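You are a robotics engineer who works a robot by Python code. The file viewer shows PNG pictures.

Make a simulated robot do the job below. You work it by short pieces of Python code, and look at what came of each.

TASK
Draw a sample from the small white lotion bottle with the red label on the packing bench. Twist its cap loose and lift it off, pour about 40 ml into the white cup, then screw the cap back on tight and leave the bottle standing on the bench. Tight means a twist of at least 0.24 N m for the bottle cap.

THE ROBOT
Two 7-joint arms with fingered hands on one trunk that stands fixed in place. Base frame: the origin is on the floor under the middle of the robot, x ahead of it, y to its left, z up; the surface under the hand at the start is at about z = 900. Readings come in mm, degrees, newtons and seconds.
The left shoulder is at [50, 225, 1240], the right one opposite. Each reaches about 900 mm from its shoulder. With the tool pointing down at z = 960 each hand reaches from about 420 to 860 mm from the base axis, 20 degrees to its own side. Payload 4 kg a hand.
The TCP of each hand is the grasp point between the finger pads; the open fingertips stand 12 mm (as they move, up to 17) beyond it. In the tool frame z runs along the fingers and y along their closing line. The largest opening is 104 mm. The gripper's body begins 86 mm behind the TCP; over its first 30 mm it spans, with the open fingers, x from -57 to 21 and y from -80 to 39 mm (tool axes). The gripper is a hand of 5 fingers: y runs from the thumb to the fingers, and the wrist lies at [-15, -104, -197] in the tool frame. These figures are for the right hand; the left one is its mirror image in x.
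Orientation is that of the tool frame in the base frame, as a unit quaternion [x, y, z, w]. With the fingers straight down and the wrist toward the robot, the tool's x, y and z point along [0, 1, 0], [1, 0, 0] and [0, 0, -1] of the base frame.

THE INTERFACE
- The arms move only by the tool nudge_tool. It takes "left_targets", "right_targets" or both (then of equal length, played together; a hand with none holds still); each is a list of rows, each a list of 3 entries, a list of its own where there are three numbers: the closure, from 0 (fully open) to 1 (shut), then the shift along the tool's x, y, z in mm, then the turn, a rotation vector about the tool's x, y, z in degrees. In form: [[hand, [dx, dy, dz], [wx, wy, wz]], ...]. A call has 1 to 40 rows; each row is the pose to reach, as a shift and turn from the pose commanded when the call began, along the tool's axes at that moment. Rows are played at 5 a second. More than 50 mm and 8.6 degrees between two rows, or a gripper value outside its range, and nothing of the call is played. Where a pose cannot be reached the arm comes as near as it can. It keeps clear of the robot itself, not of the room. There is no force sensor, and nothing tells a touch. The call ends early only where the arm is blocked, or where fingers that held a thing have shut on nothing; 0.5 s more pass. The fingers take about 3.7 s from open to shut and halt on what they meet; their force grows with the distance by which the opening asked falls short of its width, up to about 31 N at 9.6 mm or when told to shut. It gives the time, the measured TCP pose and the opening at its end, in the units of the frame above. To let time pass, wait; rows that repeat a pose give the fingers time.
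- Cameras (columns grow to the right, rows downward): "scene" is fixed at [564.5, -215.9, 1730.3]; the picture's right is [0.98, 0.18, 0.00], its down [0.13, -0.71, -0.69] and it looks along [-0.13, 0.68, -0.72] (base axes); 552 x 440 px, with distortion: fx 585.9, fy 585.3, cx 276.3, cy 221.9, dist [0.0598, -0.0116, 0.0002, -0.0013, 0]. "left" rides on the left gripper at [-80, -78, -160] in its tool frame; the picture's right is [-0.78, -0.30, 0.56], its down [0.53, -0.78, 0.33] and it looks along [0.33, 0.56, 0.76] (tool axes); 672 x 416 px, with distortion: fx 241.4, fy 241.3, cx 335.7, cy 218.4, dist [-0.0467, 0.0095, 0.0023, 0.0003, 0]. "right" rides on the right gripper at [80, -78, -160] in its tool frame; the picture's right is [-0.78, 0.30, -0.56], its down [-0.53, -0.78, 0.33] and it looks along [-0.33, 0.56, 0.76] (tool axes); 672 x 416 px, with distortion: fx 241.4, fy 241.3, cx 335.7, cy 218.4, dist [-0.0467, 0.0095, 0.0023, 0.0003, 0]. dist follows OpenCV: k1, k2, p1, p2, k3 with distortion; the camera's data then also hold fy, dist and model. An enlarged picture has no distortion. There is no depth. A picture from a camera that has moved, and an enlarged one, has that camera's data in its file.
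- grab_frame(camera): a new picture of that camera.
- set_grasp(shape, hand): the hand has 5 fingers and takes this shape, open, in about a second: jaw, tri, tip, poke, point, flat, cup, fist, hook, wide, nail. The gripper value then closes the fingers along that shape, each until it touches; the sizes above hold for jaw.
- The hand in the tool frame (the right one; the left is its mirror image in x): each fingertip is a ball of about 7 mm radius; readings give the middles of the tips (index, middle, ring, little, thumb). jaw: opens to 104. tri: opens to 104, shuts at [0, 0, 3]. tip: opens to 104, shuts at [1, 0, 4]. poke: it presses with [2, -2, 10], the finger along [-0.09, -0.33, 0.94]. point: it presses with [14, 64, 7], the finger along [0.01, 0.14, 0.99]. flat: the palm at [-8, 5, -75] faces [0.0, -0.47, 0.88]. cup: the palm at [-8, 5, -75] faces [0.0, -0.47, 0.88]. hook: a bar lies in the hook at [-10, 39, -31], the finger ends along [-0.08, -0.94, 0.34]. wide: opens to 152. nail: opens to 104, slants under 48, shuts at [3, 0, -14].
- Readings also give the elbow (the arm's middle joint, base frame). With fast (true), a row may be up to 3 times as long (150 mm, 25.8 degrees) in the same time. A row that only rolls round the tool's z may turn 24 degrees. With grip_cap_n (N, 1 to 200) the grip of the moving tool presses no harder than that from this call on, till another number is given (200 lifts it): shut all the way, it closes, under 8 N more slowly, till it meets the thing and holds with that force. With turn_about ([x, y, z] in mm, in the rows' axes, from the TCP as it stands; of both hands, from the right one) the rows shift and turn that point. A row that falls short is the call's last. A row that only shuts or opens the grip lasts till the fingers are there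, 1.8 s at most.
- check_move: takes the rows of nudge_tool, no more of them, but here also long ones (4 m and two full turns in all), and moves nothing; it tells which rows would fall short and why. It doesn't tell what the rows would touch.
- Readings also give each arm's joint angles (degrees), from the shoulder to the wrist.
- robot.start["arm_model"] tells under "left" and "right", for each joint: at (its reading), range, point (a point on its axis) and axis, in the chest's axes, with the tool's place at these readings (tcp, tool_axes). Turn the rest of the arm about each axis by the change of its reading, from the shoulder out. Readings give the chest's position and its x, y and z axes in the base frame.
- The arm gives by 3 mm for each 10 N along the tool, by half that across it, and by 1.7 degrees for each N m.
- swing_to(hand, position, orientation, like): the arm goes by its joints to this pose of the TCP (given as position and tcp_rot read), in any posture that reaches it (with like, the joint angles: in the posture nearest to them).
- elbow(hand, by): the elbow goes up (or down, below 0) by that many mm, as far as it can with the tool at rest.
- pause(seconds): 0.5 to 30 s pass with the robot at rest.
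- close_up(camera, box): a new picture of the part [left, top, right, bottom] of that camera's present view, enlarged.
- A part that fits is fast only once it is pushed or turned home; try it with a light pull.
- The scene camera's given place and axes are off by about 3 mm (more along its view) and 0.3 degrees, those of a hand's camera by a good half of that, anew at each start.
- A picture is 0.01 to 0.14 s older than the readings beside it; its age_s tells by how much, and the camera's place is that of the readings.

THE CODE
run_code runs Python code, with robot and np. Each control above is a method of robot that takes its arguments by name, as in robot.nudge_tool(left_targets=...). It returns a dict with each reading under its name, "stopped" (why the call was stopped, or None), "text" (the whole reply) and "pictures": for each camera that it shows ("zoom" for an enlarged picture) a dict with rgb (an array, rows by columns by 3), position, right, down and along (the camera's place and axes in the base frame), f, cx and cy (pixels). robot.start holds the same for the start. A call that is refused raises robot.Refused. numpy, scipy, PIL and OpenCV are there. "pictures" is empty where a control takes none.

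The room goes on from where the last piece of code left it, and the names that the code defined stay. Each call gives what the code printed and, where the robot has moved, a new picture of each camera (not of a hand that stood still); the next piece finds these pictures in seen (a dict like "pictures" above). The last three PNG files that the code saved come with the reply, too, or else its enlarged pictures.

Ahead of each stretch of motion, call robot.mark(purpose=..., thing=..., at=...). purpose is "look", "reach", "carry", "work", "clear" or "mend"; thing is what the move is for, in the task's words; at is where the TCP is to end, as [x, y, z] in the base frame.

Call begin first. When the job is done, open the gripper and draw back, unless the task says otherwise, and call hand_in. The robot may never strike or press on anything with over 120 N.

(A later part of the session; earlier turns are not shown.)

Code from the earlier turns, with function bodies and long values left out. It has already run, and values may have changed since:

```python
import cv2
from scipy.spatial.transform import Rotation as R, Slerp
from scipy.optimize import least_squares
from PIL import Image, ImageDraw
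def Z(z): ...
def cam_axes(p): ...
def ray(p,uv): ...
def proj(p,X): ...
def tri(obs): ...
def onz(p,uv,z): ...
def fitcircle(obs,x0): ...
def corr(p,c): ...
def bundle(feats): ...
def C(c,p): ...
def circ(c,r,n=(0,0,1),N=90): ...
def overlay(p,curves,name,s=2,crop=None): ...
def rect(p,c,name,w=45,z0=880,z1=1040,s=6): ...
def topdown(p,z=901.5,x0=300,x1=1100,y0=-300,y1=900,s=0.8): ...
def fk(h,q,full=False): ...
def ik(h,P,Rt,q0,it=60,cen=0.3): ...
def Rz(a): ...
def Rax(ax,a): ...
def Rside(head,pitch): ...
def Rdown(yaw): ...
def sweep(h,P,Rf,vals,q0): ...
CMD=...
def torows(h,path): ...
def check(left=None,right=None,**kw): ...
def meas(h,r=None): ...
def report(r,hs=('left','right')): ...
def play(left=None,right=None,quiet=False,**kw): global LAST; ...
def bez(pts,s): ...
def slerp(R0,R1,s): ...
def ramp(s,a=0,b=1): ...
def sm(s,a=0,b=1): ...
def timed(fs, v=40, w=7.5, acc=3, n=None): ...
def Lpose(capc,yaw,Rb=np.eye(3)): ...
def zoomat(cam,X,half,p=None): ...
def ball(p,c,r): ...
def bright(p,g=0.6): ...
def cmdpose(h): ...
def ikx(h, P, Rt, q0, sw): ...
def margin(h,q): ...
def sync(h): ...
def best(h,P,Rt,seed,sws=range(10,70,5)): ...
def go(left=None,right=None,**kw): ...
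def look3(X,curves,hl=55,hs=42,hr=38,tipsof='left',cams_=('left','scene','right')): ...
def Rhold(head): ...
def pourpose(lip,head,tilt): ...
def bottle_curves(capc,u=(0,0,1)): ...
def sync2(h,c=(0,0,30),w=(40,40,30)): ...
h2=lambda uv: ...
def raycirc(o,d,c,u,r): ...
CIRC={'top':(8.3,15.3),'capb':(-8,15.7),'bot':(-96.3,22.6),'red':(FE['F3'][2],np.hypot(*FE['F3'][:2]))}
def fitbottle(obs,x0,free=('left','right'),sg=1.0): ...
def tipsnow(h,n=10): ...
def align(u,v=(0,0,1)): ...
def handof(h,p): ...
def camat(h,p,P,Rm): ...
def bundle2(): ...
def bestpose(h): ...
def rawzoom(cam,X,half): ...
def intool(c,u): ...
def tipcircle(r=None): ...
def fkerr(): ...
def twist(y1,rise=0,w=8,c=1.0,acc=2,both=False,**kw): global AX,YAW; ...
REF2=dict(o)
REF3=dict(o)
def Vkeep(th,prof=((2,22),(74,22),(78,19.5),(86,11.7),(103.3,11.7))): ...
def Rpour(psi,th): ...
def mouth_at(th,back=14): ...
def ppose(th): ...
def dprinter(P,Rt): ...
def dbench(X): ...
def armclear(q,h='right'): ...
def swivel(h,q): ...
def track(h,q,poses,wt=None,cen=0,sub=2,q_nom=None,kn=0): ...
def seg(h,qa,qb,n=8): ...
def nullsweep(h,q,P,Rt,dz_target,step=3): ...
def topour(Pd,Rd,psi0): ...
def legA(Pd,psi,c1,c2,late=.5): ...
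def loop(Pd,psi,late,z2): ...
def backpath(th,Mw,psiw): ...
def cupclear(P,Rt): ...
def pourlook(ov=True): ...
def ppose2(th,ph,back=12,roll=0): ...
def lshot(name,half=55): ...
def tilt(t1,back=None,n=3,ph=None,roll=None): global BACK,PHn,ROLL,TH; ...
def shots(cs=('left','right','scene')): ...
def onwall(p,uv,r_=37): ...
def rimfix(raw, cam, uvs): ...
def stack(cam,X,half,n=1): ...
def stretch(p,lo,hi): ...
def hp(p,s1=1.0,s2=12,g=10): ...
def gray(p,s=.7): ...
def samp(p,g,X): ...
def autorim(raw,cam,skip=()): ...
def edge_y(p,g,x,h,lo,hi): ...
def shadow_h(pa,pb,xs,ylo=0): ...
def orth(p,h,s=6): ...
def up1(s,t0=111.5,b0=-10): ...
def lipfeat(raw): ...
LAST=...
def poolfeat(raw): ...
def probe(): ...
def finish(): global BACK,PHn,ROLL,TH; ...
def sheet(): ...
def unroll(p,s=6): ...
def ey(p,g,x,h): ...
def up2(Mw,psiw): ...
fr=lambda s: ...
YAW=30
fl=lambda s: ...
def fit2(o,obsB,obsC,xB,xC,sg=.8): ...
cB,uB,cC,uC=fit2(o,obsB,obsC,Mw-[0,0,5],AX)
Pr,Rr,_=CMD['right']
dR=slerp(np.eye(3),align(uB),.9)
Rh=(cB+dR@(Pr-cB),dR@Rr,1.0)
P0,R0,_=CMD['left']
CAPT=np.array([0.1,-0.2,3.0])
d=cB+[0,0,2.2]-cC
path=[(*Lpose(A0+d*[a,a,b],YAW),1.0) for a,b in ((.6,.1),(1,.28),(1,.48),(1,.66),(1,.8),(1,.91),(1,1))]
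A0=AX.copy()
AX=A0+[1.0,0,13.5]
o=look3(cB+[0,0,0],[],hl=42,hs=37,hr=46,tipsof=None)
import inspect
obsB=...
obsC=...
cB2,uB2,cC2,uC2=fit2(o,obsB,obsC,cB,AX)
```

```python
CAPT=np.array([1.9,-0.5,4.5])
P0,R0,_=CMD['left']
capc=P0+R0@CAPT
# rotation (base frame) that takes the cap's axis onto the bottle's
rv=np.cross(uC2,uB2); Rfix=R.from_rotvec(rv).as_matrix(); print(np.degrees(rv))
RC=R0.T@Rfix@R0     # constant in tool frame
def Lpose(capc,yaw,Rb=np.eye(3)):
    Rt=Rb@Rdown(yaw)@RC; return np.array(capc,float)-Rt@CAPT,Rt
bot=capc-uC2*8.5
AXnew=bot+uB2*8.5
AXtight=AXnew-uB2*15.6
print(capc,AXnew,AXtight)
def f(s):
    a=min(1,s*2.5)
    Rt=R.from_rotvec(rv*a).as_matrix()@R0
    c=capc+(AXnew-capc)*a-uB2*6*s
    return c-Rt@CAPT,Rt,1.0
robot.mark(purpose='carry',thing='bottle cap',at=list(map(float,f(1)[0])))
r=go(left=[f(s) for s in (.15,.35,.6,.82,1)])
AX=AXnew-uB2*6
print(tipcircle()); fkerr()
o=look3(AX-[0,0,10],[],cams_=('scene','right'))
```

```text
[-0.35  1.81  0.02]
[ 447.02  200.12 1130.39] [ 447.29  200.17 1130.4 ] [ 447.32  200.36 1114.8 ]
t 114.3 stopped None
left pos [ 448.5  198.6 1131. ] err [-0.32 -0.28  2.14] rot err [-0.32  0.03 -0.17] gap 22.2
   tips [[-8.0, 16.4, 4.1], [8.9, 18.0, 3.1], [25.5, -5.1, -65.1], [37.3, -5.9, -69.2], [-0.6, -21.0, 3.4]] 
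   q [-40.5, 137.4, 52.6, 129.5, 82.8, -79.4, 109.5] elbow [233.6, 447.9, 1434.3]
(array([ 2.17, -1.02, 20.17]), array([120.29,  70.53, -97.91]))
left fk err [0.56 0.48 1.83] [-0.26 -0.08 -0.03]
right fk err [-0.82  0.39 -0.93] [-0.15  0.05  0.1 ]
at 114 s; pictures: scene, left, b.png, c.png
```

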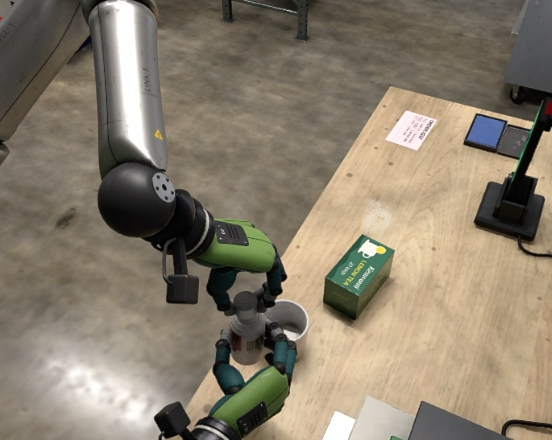

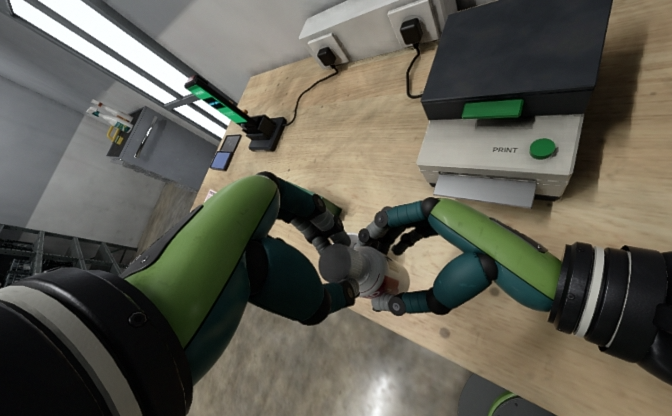

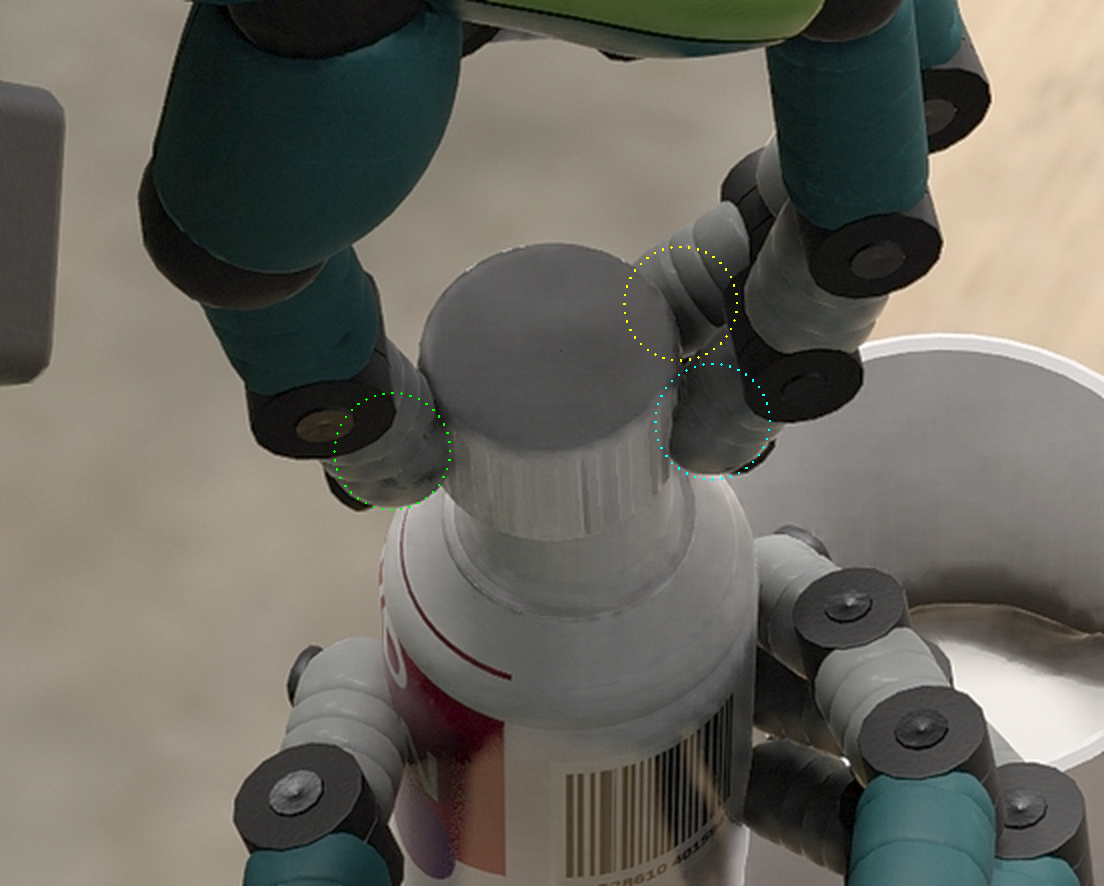

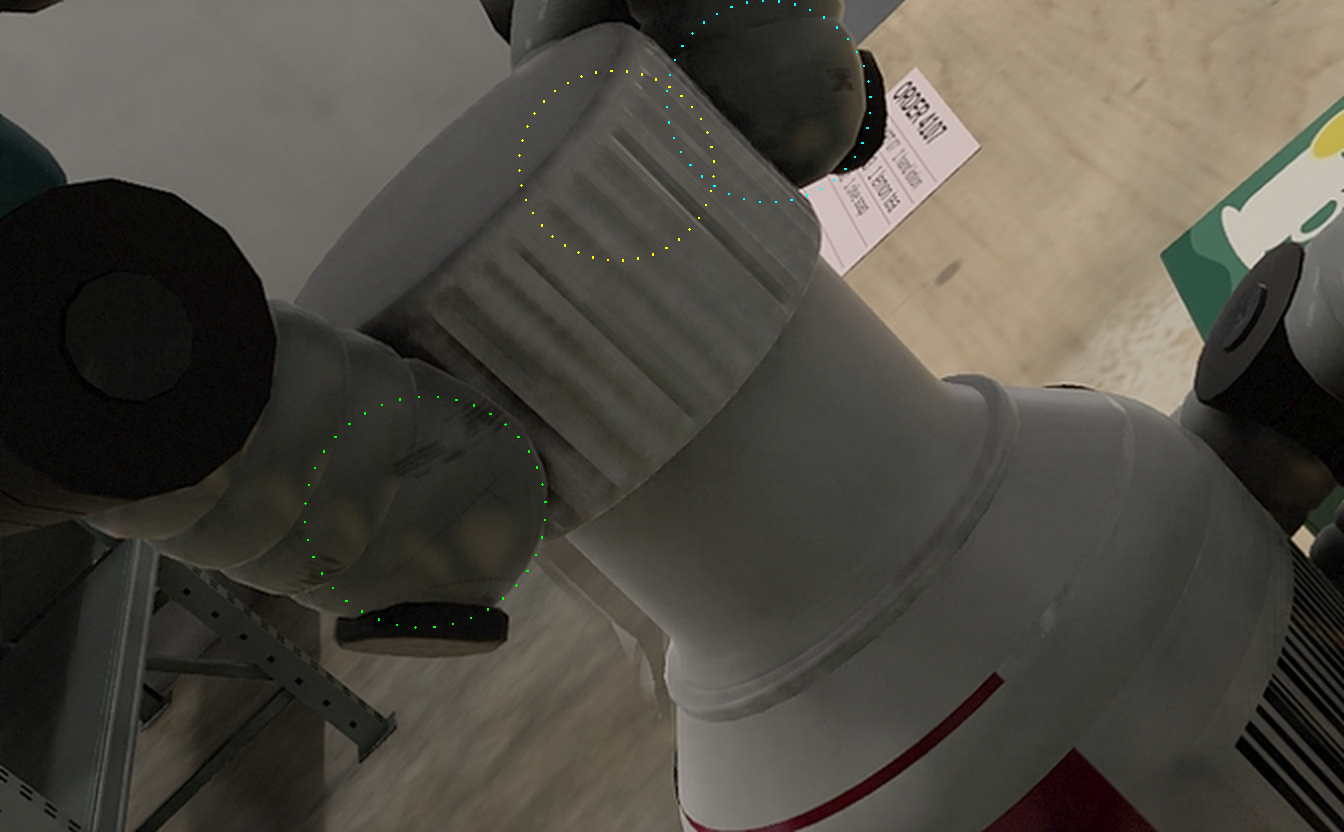

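```python
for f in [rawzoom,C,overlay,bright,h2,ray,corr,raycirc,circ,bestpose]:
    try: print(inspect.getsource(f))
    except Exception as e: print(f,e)
for c in ('left','scene','right'):
    p=C(c,rawzoom(c,AX,40)); d=AX-np.array(p['position']); print(c,d,np.degrees(np.arctan2(d[1],d[0])),np.degrees(np.arcsin(d[2]/np.linalg.norm(d))),p['rgb'].shape,p['f'])
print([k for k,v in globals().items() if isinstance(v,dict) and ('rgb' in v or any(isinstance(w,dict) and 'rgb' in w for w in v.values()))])
```

```text
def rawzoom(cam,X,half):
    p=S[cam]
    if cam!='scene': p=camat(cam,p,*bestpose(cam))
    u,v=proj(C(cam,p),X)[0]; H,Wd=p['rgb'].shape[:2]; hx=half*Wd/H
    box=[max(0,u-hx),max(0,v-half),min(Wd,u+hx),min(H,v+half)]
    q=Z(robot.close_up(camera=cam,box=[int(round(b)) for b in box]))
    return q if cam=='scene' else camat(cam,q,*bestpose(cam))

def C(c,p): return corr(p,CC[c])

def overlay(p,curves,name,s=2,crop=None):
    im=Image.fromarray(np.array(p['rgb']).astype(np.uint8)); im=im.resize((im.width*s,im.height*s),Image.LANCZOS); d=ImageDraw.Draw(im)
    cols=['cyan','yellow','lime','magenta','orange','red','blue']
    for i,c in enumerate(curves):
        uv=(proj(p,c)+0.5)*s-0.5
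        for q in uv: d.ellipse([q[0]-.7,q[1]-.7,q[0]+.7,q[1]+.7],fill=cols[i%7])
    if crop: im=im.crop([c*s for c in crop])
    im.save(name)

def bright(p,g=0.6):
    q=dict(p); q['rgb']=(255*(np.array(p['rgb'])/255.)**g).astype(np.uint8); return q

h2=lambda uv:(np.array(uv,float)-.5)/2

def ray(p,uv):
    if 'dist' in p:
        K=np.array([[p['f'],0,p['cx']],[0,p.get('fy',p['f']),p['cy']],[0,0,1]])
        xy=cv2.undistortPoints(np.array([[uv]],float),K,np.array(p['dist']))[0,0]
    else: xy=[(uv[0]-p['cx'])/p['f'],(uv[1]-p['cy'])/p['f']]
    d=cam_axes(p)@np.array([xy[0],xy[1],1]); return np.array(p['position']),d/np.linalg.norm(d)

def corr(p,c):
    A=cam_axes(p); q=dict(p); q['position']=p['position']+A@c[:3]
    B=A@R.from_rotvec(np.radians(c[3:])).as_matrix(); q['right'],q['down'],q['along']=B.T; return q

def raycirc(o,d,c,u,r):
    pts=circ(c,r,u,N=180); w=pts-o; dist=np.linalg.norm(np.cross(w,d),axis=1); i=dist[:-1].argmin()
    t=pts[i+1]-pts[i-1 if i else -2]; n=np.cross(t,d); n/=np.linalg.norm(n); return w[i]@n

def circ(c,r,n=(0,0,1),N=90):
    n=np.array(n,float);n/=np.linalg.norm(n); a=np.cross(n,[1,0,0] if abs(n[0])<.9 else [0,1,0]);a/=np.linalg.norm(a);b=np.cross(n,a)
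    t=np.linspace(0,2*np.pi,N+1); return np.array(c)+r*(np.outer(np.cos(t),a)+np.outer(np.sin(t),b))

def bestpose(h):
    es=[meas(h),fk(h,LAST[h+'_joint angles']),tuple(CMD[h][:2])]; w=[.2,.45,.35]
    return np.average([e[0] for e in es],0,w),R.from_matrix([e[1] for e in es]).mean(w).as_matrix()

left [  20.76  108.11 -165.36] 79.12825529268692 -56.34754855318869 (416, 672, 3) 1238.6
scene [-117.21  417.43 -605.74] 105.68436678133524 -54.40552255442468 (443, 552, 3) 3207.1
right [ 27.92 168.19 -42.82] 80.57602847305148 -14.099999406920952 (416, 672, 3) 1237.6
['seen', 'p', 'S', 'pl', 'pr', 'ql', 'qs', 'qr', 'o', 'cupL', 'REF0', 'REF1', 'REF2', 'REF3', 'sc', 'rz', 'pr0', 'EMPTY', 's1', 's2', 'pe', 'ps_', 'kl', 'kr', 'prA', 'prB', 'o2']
at 114 s; pictures: 447_zoom.png, 448_zoom.png, 449_zoom.png
```

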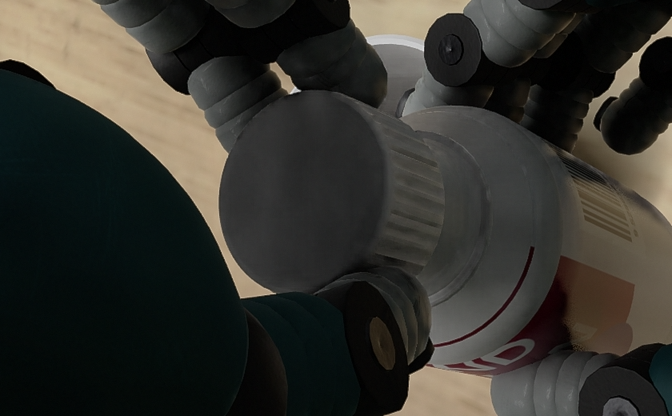

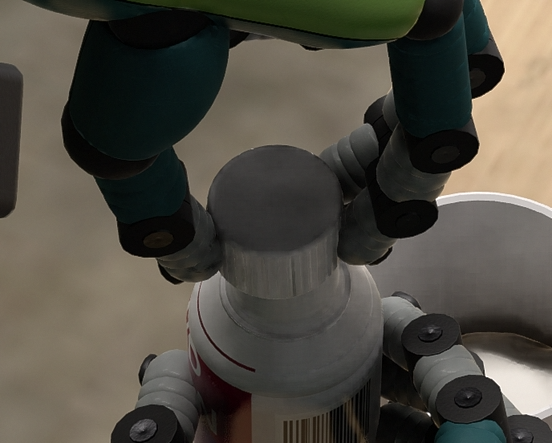

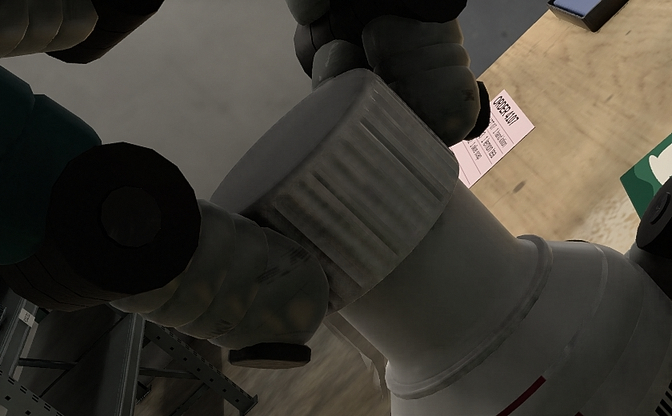

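```python
def rectview(p,X,s=18,W=1100,H=1000,g=.6,lo=1,hi=97):
    pos=np.array(p['position'],float); d=np.array(X)-pos; D=np.linalg.norm(d); al=d/D
    rt=np.cross(al,[0,0,1.]); rt/=np.linalg.norm(rt); dn=np.cross(al,rt)
    q=dict(position=pos,right=rt,down=dn,along=al,f=s*D,cx=W/2,cy=H/2)
    uu,vv=np.meshgrid(np.arange(W),np.arange(H))
    rays=((uu-q['cx'])/q['f'])[...,None]*rt+((vv-q['cy'])/q['f'])[...,None]*dn+al
    cc=rays@cam_axes(p); mx=(cc[...,0]/cc[...,2]*p['f']+p['cx']).astype(np.float32); my=(cc[...,1]/cc[...,2]*p['f']+p['cy']).astype(np.float32)
    im=cv2.remap(np.array(p['rgb']).astype(np.float32),mx,my,cv2.INTER_CUBIC)
    cen=im[H//4:3*H//4,W//4:3*W//4]; a,b=np.percentile(cen,lo),np.percentile(cen,hi)
    q['rgb']=np.clip((im-a)/(b-a)*235,0,255).astype(np.uint8); return q
XM=AX-[0,0,8]
RV={}
for c,h,n in (('left',35,'a'),('scene',37,'b'),('right',38,'c')):
    raw=rawzoom(c,XM,h); o[c]=raw; RV[c]=rectview(C(c,raw),XM); Image.fromarray(RV[c]['rgb']).save(n+'.png')
for k in ('REF0','REF1','REF2','REF3'):
    v=globals()[k]; print(k,list(v.keys()), v.get('position'))
```

```text
REF0 ['position', 'right', 'down', 'along', 'f', 'cx', 'cy', 'age_s', 'rgb'] [ 324.62   70.61 1135.47]
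REF1 ['position', 'right', 'down', 'along', 'f', 'cx', 'cy', 'age_s', 'rgb'] [ 324.89   70.91 1135.86]
REF2 ['left', 'scene', 'right'] None
REF3 ['left', 'scene', 'right'] None
at 114 s; pictures: a.png, b.png, c.png
```

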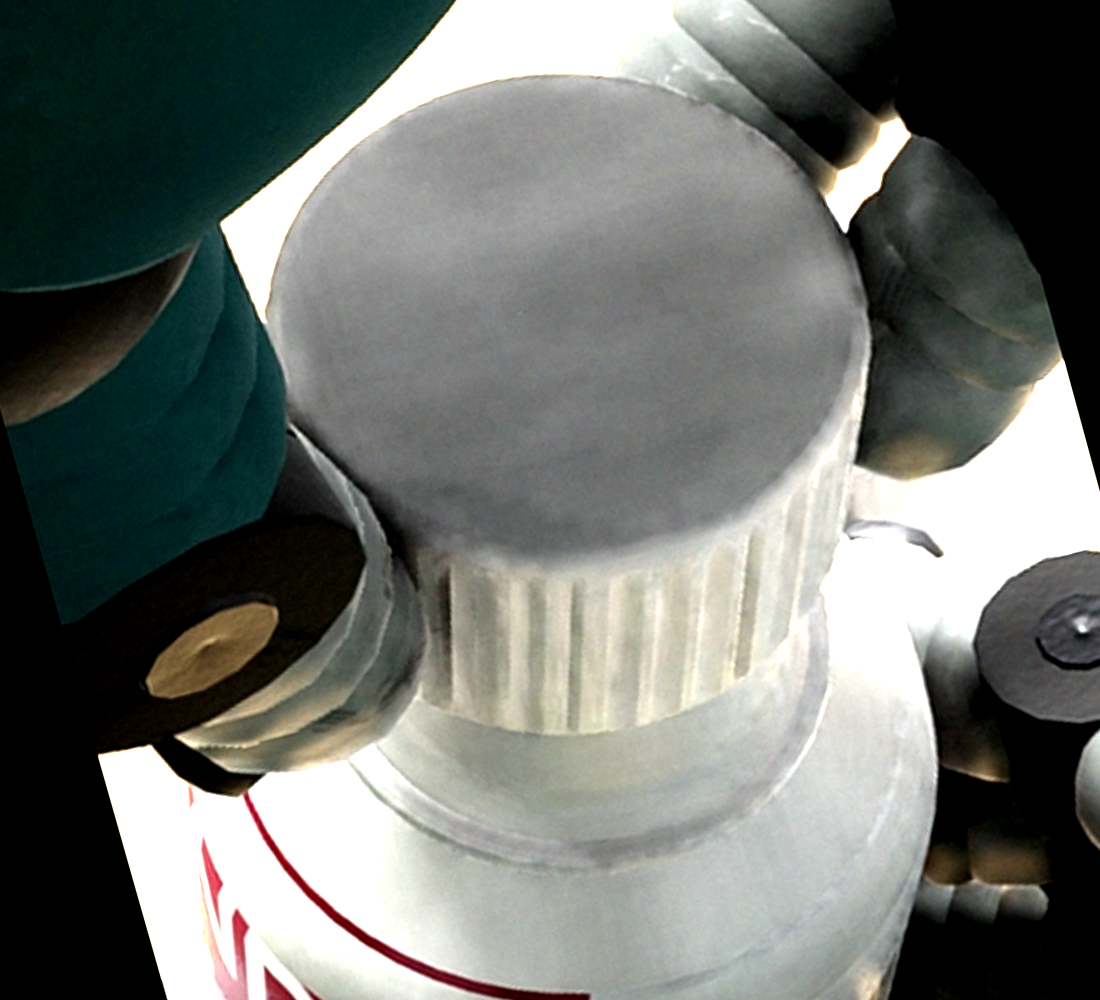

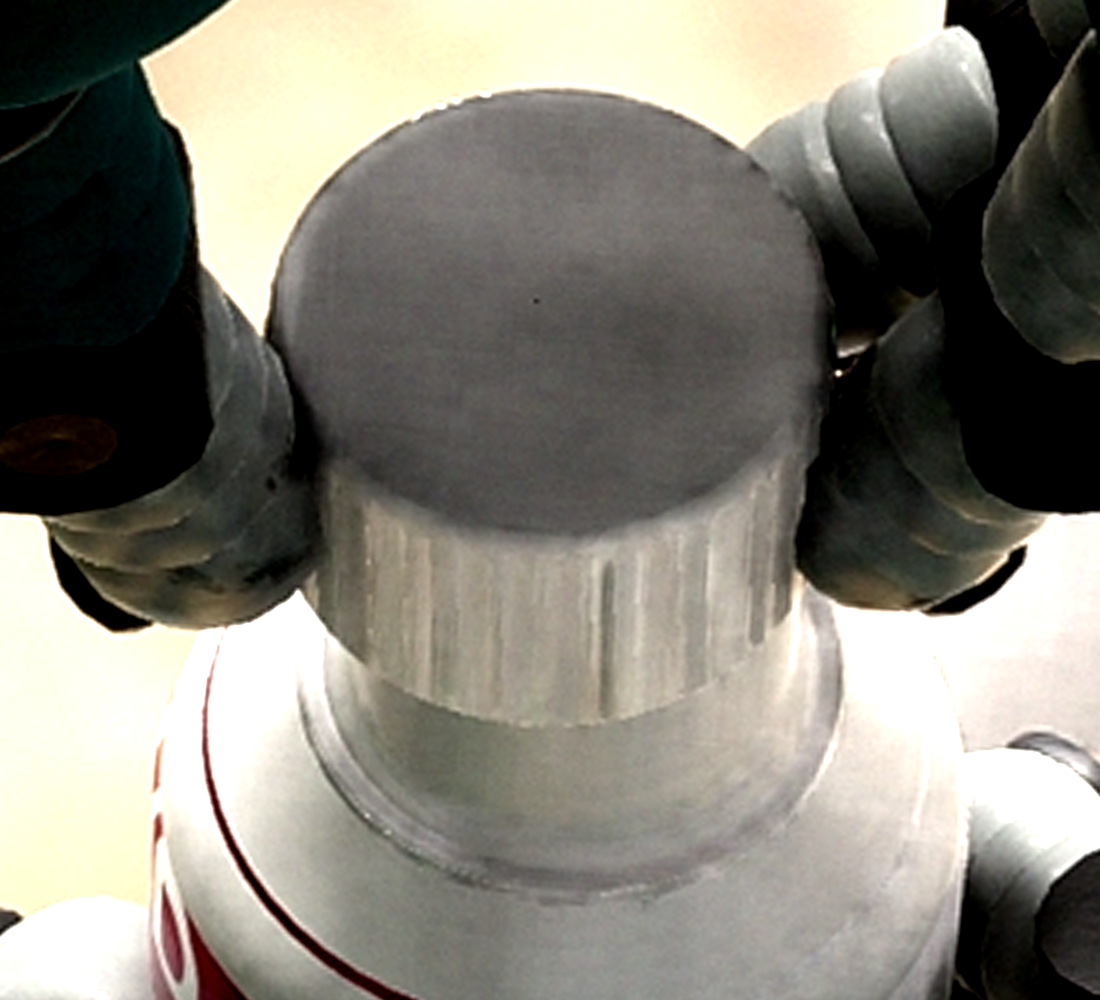

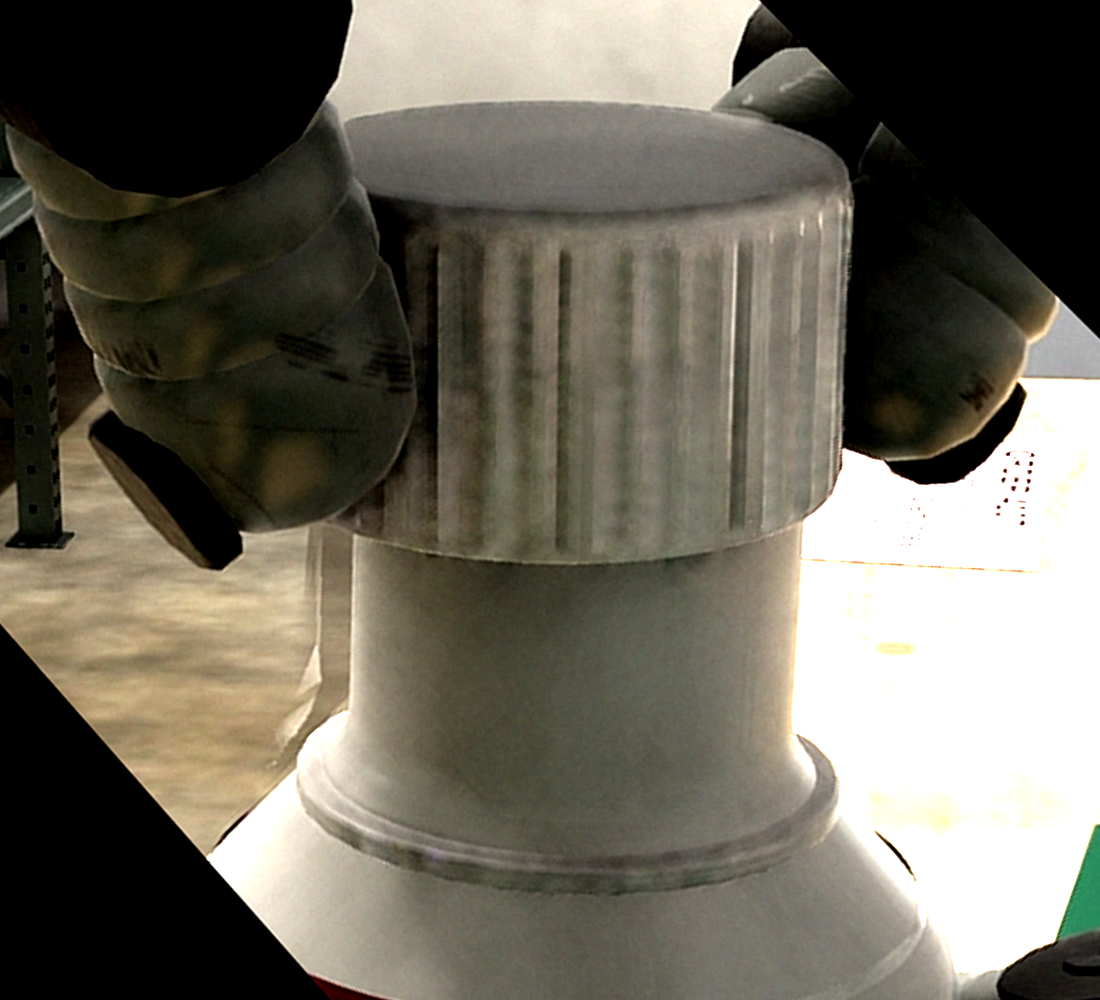

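```python
PK={'left':{'top':[(268,310),(300,212),(370,135),(450,94),(560,75),(650,86),(740,124),(810,185),(848,240)],'csil':[(862,420),(850,500)],'capb':[(420,698),(480,722),(560,734),(640,725),(700,703),(760,665)],'ring':[(352,762),(400,812),(480,854),(570,870),(660,858),(740,820),(800,760),(830,670)]},
'scene':{'top':[(295,225),(350,158),(420,115),(550,89),(650,104),(745,152),(810,230),(268,335),(833,320)],'capb':[(303,592),(330,632),(370,672),(450,712),(540,727),(620,719),(700,688),(765,640),(800,592)],'ring':[(298,670),(315,750),(370,828),(470,884),(570,901),(670,888),(760,843),(820,770),(843,670)]},
'right':{'top':[(350,119),(450,105),(560,101),(660,106),(740,116),(810,136)],'csil':[(851,220),(847,330),(843,450)],'capb':[(330,520),(355,534),(440,555),(560,564),(680,557),(760,540),(802,521),(830,497)],'nsil':[(353,545),(351,620),(350,700),(801,535),(797,620),(792,720)],'ring':[(300,800),(335,838),(420,872),(500,887),(580,892),(680,885),(770,862),(820,835),(838,795)]}}
def Uof(a): return R.from_rotvec(np.radians([a[0],a[1],0])).as_matrix()[:,2]
def sdcirc(o_,d,c,u,r):
    pts=circ(c,r,u,N=1440); dist=np.linalg.norm(np.cross(pts-o_,d),axis=1).min()
    t=((c-o_)@u)/(d@u); return abs(raycirc(o_,d,c,u,r))*np.sign(np.linalg.norm(o_+t*d-c)-r)
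def fit3(RV,PK,XM,tiltB=(0.7,0),sB=1.0):
    cs=list(PK)
    def res(x):
        cb,uc=x[0:3],Uof(x[3:5]); cr,ub=x[5:8],Uof(x[8:10]); Rc,Hc,Rb_,Rr,Rn,rf=x[10:16]; r=[(rf-1.5)*.3,(x[8]-tiltB[0])*.15/sB,(x[9]-tiltB[1])*.15/sB]
        for j,cam in enumerate(cs):
            sh=x[16+4*j:20+4*j]; p=corr(RV[cam],np.r_[sh[:3],0,0,sh[3]]); r+=list(sh*.15/np.array([1,1,2,.3]))
            for k,uvs in PK[cam].items():
                for uv in uvs:
                    o_,d=ray(p,uv)
                    if k=='top': r.append(sdcirc(o_,d,cb+uc*(Hc-rf),uc,Rc-rf)-rf)
                    elif k=='capb': r.append(sdcirc(o_,d,cb,uc,Rb_))
                    elif k=='ring': r.append(sdcirc(o_,d,cr,ub,Rr))
                    else:
                        c,u,rr=(cb,uc,Rc) if k=='csil' else (cr,ub,Rn); n=np.cross(u,d); r.append(abs((c-o_)@n)/np.linalg.norm(n)-rr)
        return r
    s=least_squares(res,np.r_[XM,0,0,XM-[0,0,16],0,0,15.4,18,15.3,15.2,12.5,1.5,np.zeros(4*len(cs))],diff_step=None,x_scale=1); x=s.x
    cb,uc=x[0:3],Uof(x[3:5]); cr,ub=x[5:8],Uof(x[8:10]); h=(cb-cr)@ub; off=cb-cr-h*ub
    print('cap bottom',cb,'tilt',x[3:5],'\nring',cr,'tilt',x[8:10],'\nRc,Hc,Rb,Rr,Rn,rf',x[10:16],'\nshifts',x[16:],'\nrms',np.sqrt(np.mean(s.fun**2)),'gap',h,'offset',off)
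    cov=np.linalg.inv(s.jac.T@s.jac)*.15**2; print('sd',np.sqrt(np.diag(cov))[:10])
    return x
x3=fit3(RV,PK,XM)
# the reference with the cap still on
for c in ('left','scene','right'): print(REF3[c]['position'],REF2[c]['position'])
def centre_of(ref):
    A=np.zeros((3,3)); b=np.zeros(3)
    for c in ref:
        p=C(c,ref[c]); H_,W_=p['rgb'].shape[:2]; o_,d=ray(p,(W_/2,H_/2)); M=np.eye(3)-np.outer(d,d); A+=M; b+=M@o_
    return np.linalg.solve(A,b)
XR=centre_of(REF3); print(XR)
RR={}
for c,n in zip(('left','scene','right'),'abc'):
    RR[c]=rectview(C(c,REF3[c]),XR); Image.fromarray(RR[c]['rgb']).save(n+'.png')
```

```text
cap bottom [ 447.78  199.55 1118.05] tilt [1.52 0.31] 
ring [ 448.6   201.01 1099.06] tilt [0.1  1.18] 
Rc,Hc,Rb,Rr,Rn,rf [15.47 18.09 15.11 15.45 12.56  1.38] 
shifts [-0.2   0.15 -0.39  0.1   0.24 -0.12  0.2  -0.11  0.04  0.04 -0.13 -0.09] 
rms 0.059091313565339296 gap 18.973529400201596 offset [-1.22 -1.42  0.02]
sd [0.59 1.05 1.08 0.85 0.35 0.59 1.07 1.14 0.74 0.4 ]
[ 366.18  110.38 1292.15] [ 367.34  110.42 1252.39]
[ 564.5 -215.9 1730.3] [ 564.5 -215.9 1730.3]
[ 325.1    70.67 1136.01] [ 325.03   70.86 1136.2 ]
[ 445.06  190.81 1077.85]
at 114 s; pictures: a.png, b.png, c.png
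```

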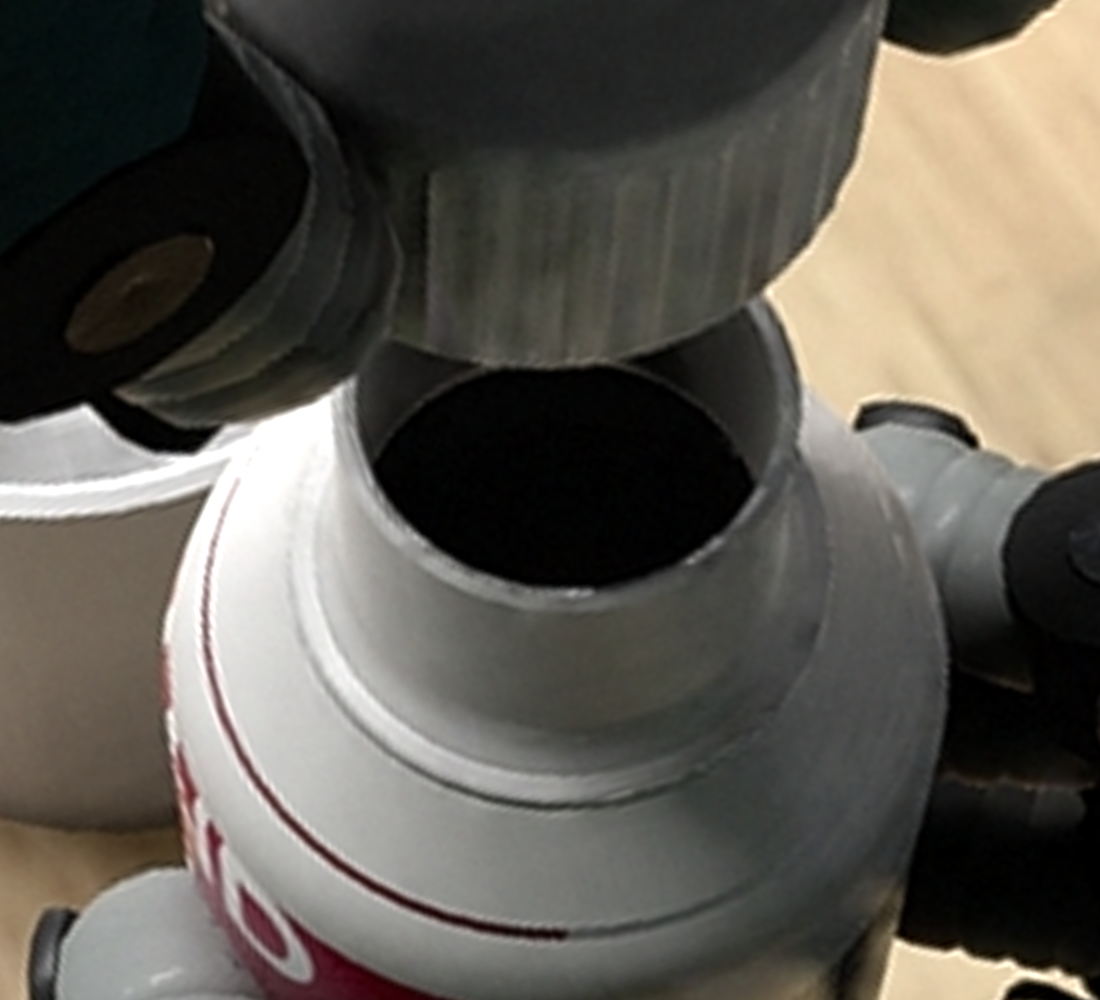

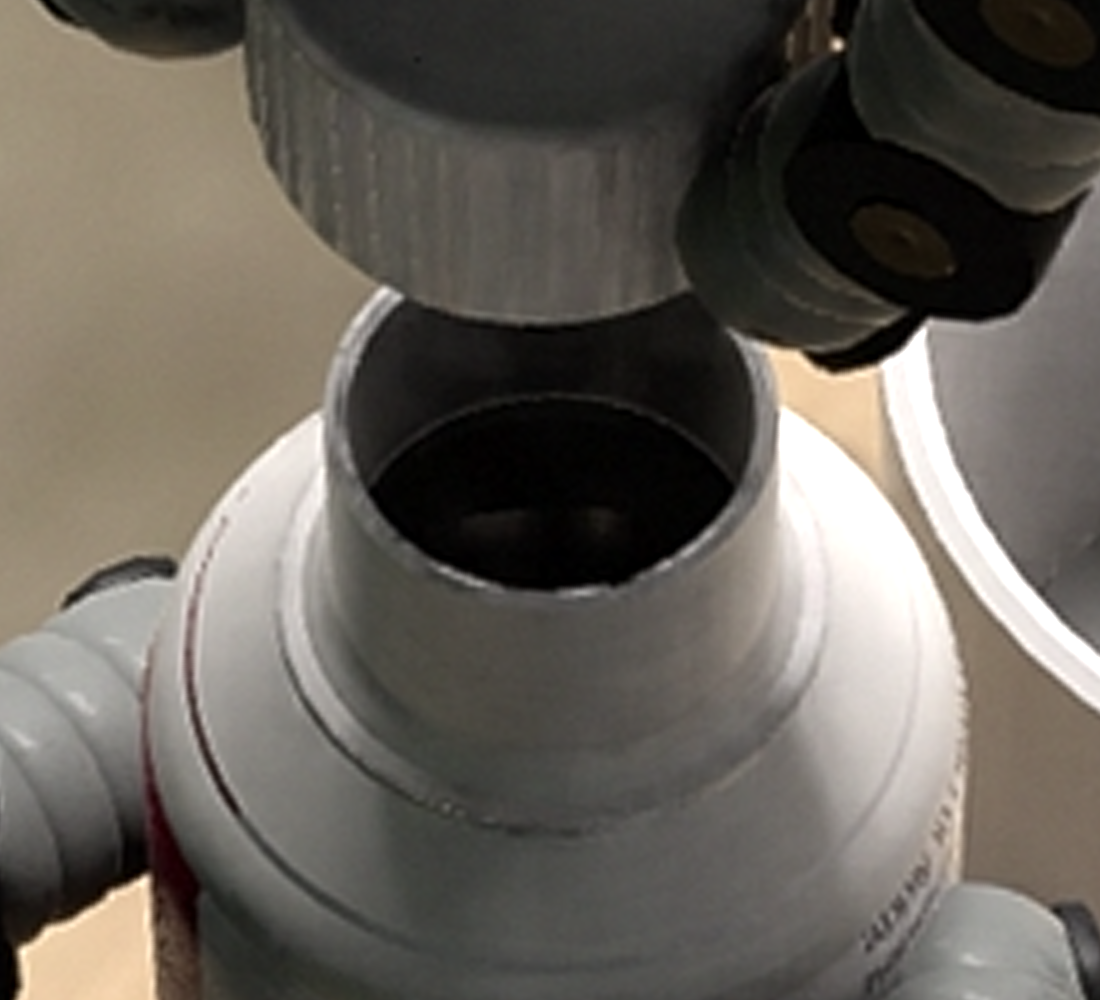

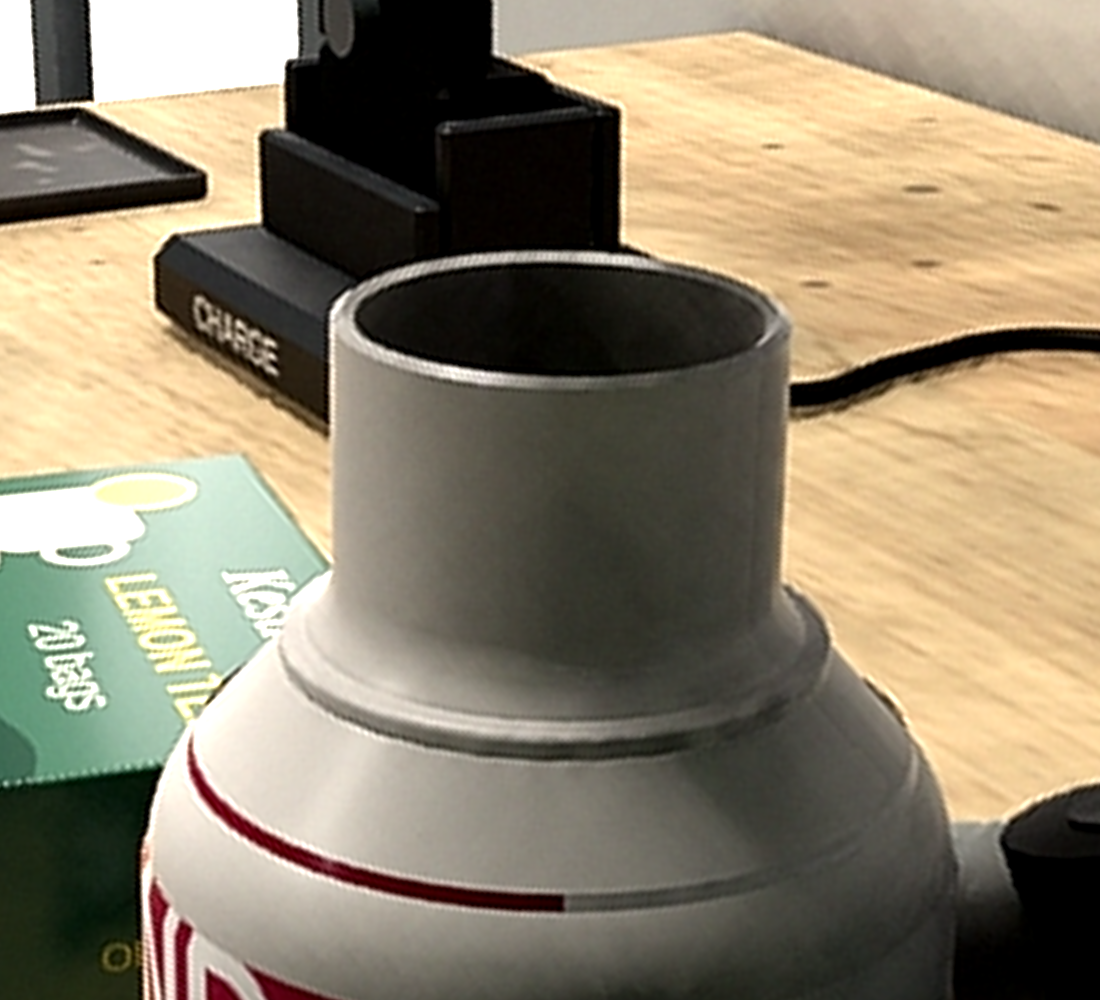

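```python
sh=np.array([1.45,1.6,0])
A0=AX.copy()
pts=[A0+[0,0,2.5]+sh*.2,A0+[0,0,4.8]+sh*.7,A0+[0,0,4.8]+sh,A0+[0,0,3]+sh,A0+[0,0,1]+sh,A0+[0,0,-.3]+sh]
robot.mark(purpose='mend',thing='bottle cap',at=list(map(float,Lpose(pts[-1],YAW)[0])))
r=go(left=[(*Lpose(p_,YAW),1.0) for p_ in pts])
AX=pts[-1]; AXtight=AXtight+sh
print(tipcircle()); fkerr()
def rect3(XM,cams_=('left','scene','right'),**k):
    RV={}
    for c,h,n in (('left',35,'a'),('scene',37,'b'),('right',38,'c')):
        if c in cams_:
            raw=rawzoom(c,XM,h); RV[c]=rectview(C(c,raw),XM,**k); Image.fromarray(RV[c]['rgb']).save(n+'.png')
    return RV
XM=AX-[0,0,10]; RV=rect3(XM)
```

```text
t 115.8 stopped None
left pos [ 451.2  200.8 1128.7] err [0.93 0.32 0.14] rot err [-0.27 -0.13 -0.17] gap 22.1
   tips [[-8.0, 16.4, 4.1], [8.9, 18.0, 3.1], [25.5, -5.1, -65.1], [37.3, -5.9, -69.2], [2.6, -20.9, 2.4]] 
   q [-40.5, 137.2, 52.3, 129.3, 82.7, -79.1, 109.1] elbow [235.1, 451.3, 1435.8]
(array([ 2.16, -0.87, 20.04]), array([120.47,  70.34, -88.74]))
left fk err [0.39 0.3  1.33] [-0.36  0.03 -0.09]
right fk err [ 0.79  0.01 -0.03] [-0.13 -0.06 -0.04]
at 116 s; pictures: scene, a.png, b.png, c.png
```

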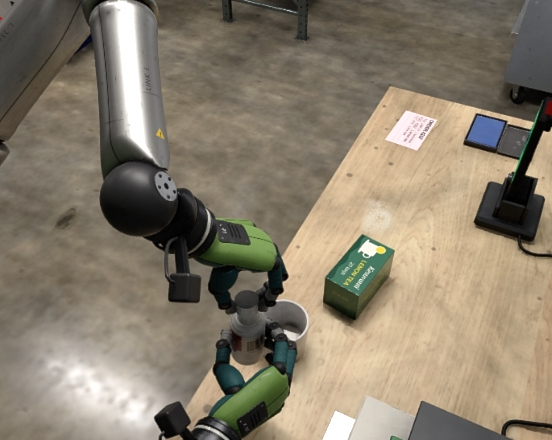

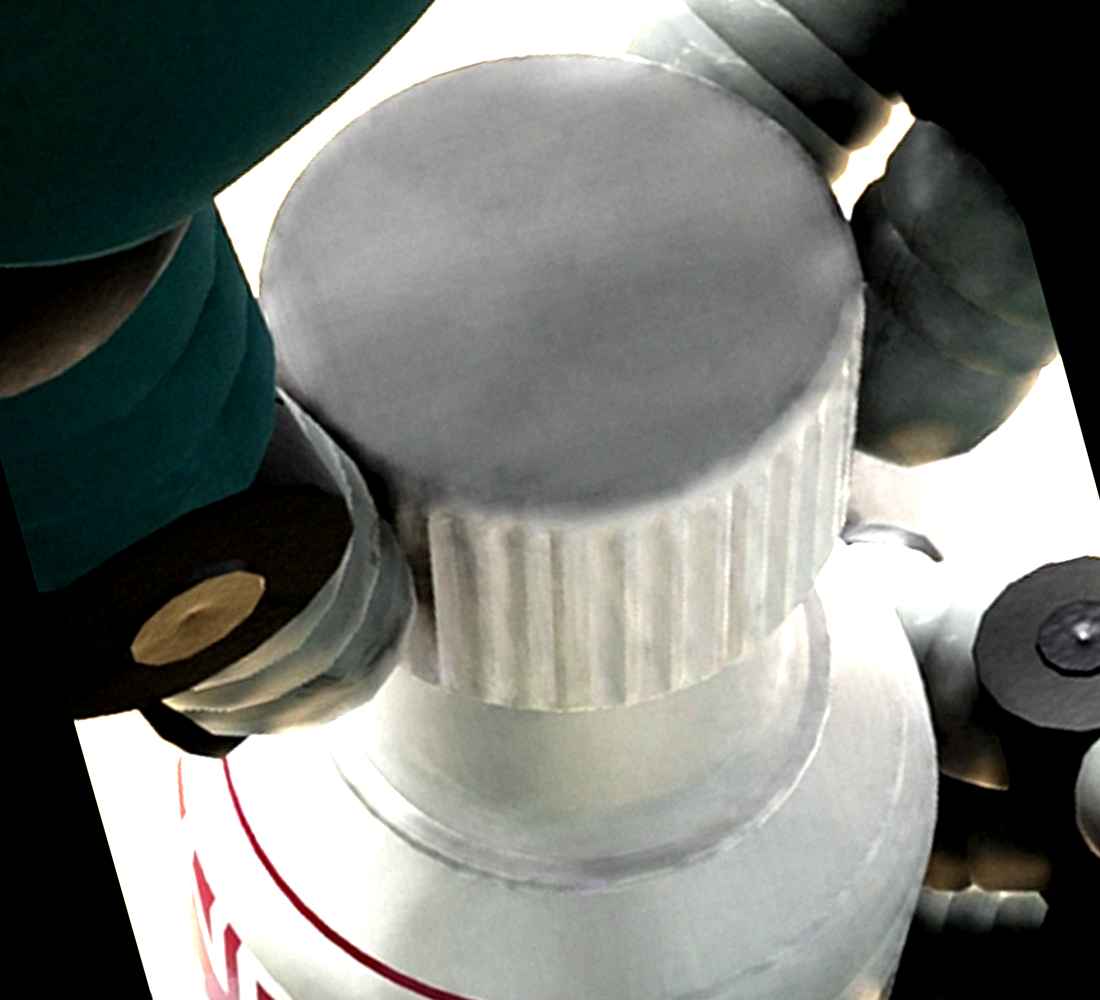

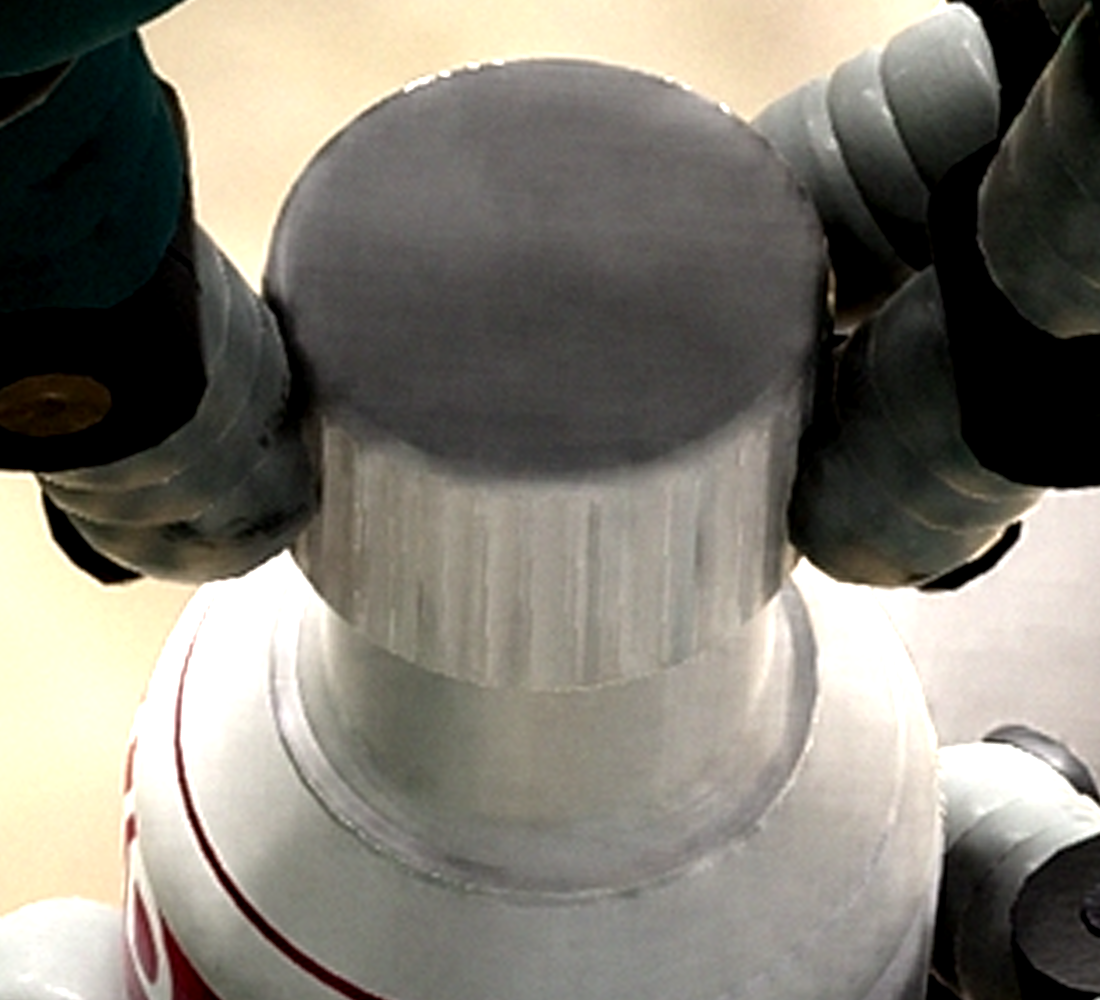

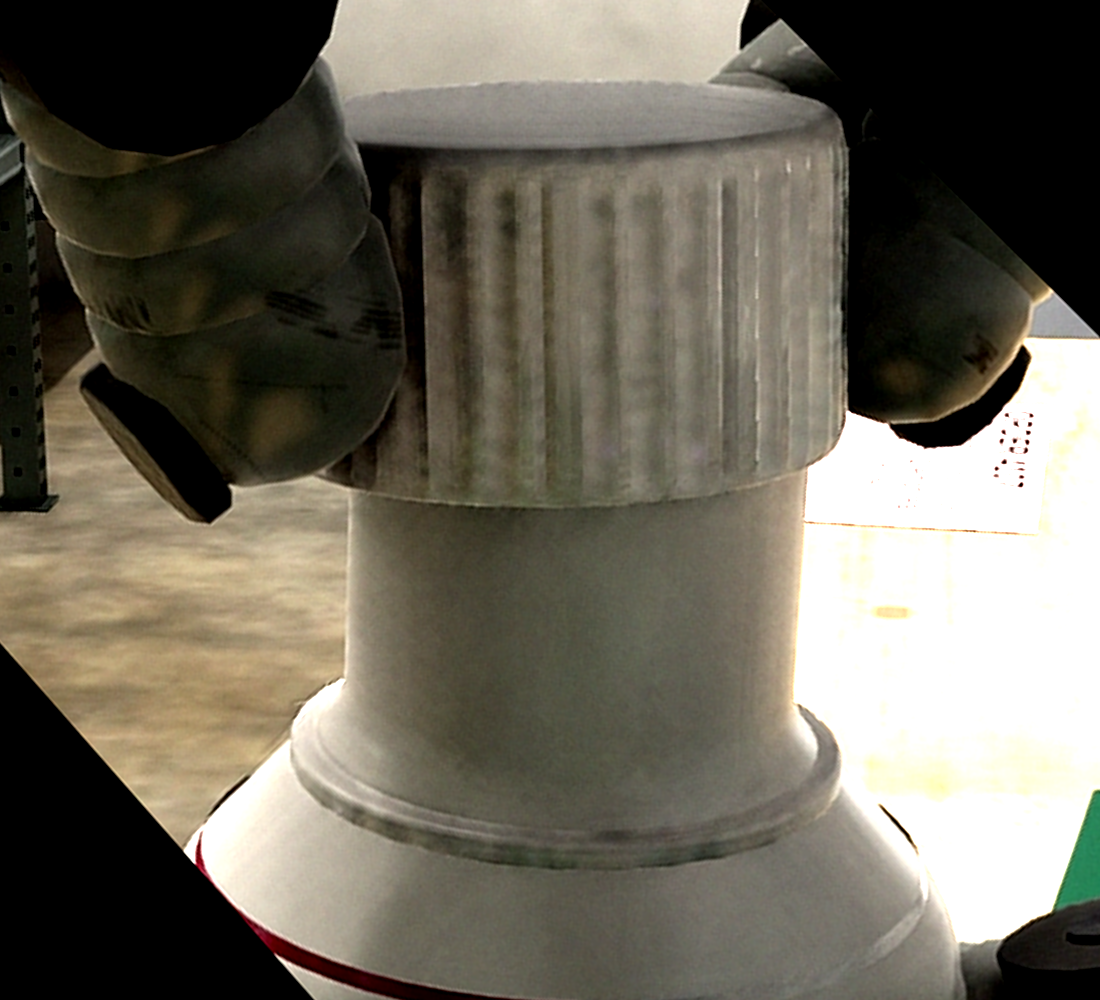

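```python
PK2={'left':{'top':[(260,290),(290,190),(370,108),(450,72),(560,55),(660,66),(740,102),(810,165),(848,225)],'csil':[(860,380),(851,470)],'capb':[(405,667),(470,697),(560,711),(640,704),(700,683),(770,635),(820,572)],'ring':[(335,765),(385,822),(480,871),(570,887),(660,875),(740,836),(800,776),(831,680)]},
'scene':{'top':[(264,290),(292,192),(350,124),(420,85),(550,58),(650,74),(745,120),(810,200),(832,290)],'capb':[(292,552),(325,600),(370,638),(450,676),(540,691),(620,684),(700,654),(765,606),(800,560)],'ring':[(271,670),(290,750),(345,826),(440,880),(545,899),(650,885),(735,842),(795,770),(819,670)]},
'right':{'top':[(350,99),(450,86),(560,81),(660,82),(740,88),(810,99)],'csil':[(847,160),(847,280),(847,400)],'capb':[(320,476),(350,488),(440,502),(560,507),(680,499),(760,484),(807,467),(838,443)],'nsil':[(350,500),(347,590),(345,675),(806,480),(801,590),(794,690)],'ring':[(293,770),(330,810),(420,848),(500,863),(580,868),(680,861),(770,838),(820,808),(841,765)]}}
x4=fit3(RV,PK2,XM)
def show3(RV,x,hm=20.0):
    cb,uc=x[0:3],Uof(x[3:5]); cr,ub=x[5:8],Uof(x[8:10]); Rc,Hc,Rb_,Rr,Rn,rf=x[10:16]
    for j,(c,n) in enumerate(zip(('left','scene','right'),'abc')):
        sh=x[16+4*j:20+4*j]; p=corr(RV[c],np.r_[sh[:3],0,0,sh[3]])
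        overlay(p,[circ(cb,Rb_,uc),circ(cb+uc*(Hc-.4),Rc-.4,uc),circ(cr,Rr,ub),circ(cr+ub*hm,Rn,ub)],n+'.png',s=1)
show3(RV,x4)
print(LAST['text'][:1500])
```

```text
cap bottom [ 449.46  199.54 1116.66] tilt [-11.98  -1.62] 
ring [ 449.35  200.04 1099.88] tilt [0.26 1.23] 
Rc,Hc,Rb,Rr,Rn,rf [15.34 20.74 14.62 15.46 12.53  3.38] 
shifts [-0.18  0.16 -0.54 -0.13  0.4   0.25  1.23  0.34 -0.19 -0.37 -0.2  -0.24] 
rms 0.20560242143045085 gap 16.78081600541784 offset [-0.26 -0.42  0.  ]
sd [0.59 1.05 1.06 0.29 0.28 0.59 1.08 1.15 0.74 0.4 ]
t: 115.8
left_position: [451.2, 200.8, 1128.7]
left_tcp_rot: [0.501, 0.865, -0.012, -0.01]
left_finger_gap: 22.1
left_shape: tri
left_fingertips: [[-8.0, 16.4, 4.1], [8.9, 18.0, 3.1], [25.5, -5.1, -65.1], [37.3, -5.9, -69.2], [2.6, -20.9, 2.4]]
left_joint angles: [-40.5, 137.2, 52.3, 129.3, 82.7, -79.1, 109.1]
left_elbow: [235.1, 451.3, 1435.8]
right_position: [450.0, 197.2, 1068.0]
right_tcp_rot: [0.406, 0.655, 0.39, -0.504]
right_finger_gap: 32.8
right_shape: jaw
right_fingertips: [[4.8, 26.0, 3.8], [-12.0, 24.5, 3.6], [-27.8, 21.2, 0.9], [-41.9, 18.6, -11.3], [2.0, -27.9, 3.5]]
right_joint angles: [49.3, 20.3, -69.3, 103.1, 58.8, -16.2, 73.4]
right_elbow: [306.9, -326.3, 1026.8]
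left joints allow a turn about the tool's z of: [220.0, -60.0]
chest position: [0.6, 0.3, 1241.1]
chest axes: [[1.0, 0.0, -0.0001], [0.0, 1.0, 0.0001], [0.0001, -0.0001, 1.0]]
at 116 s; pictures: a.png, b.png, c.png
```

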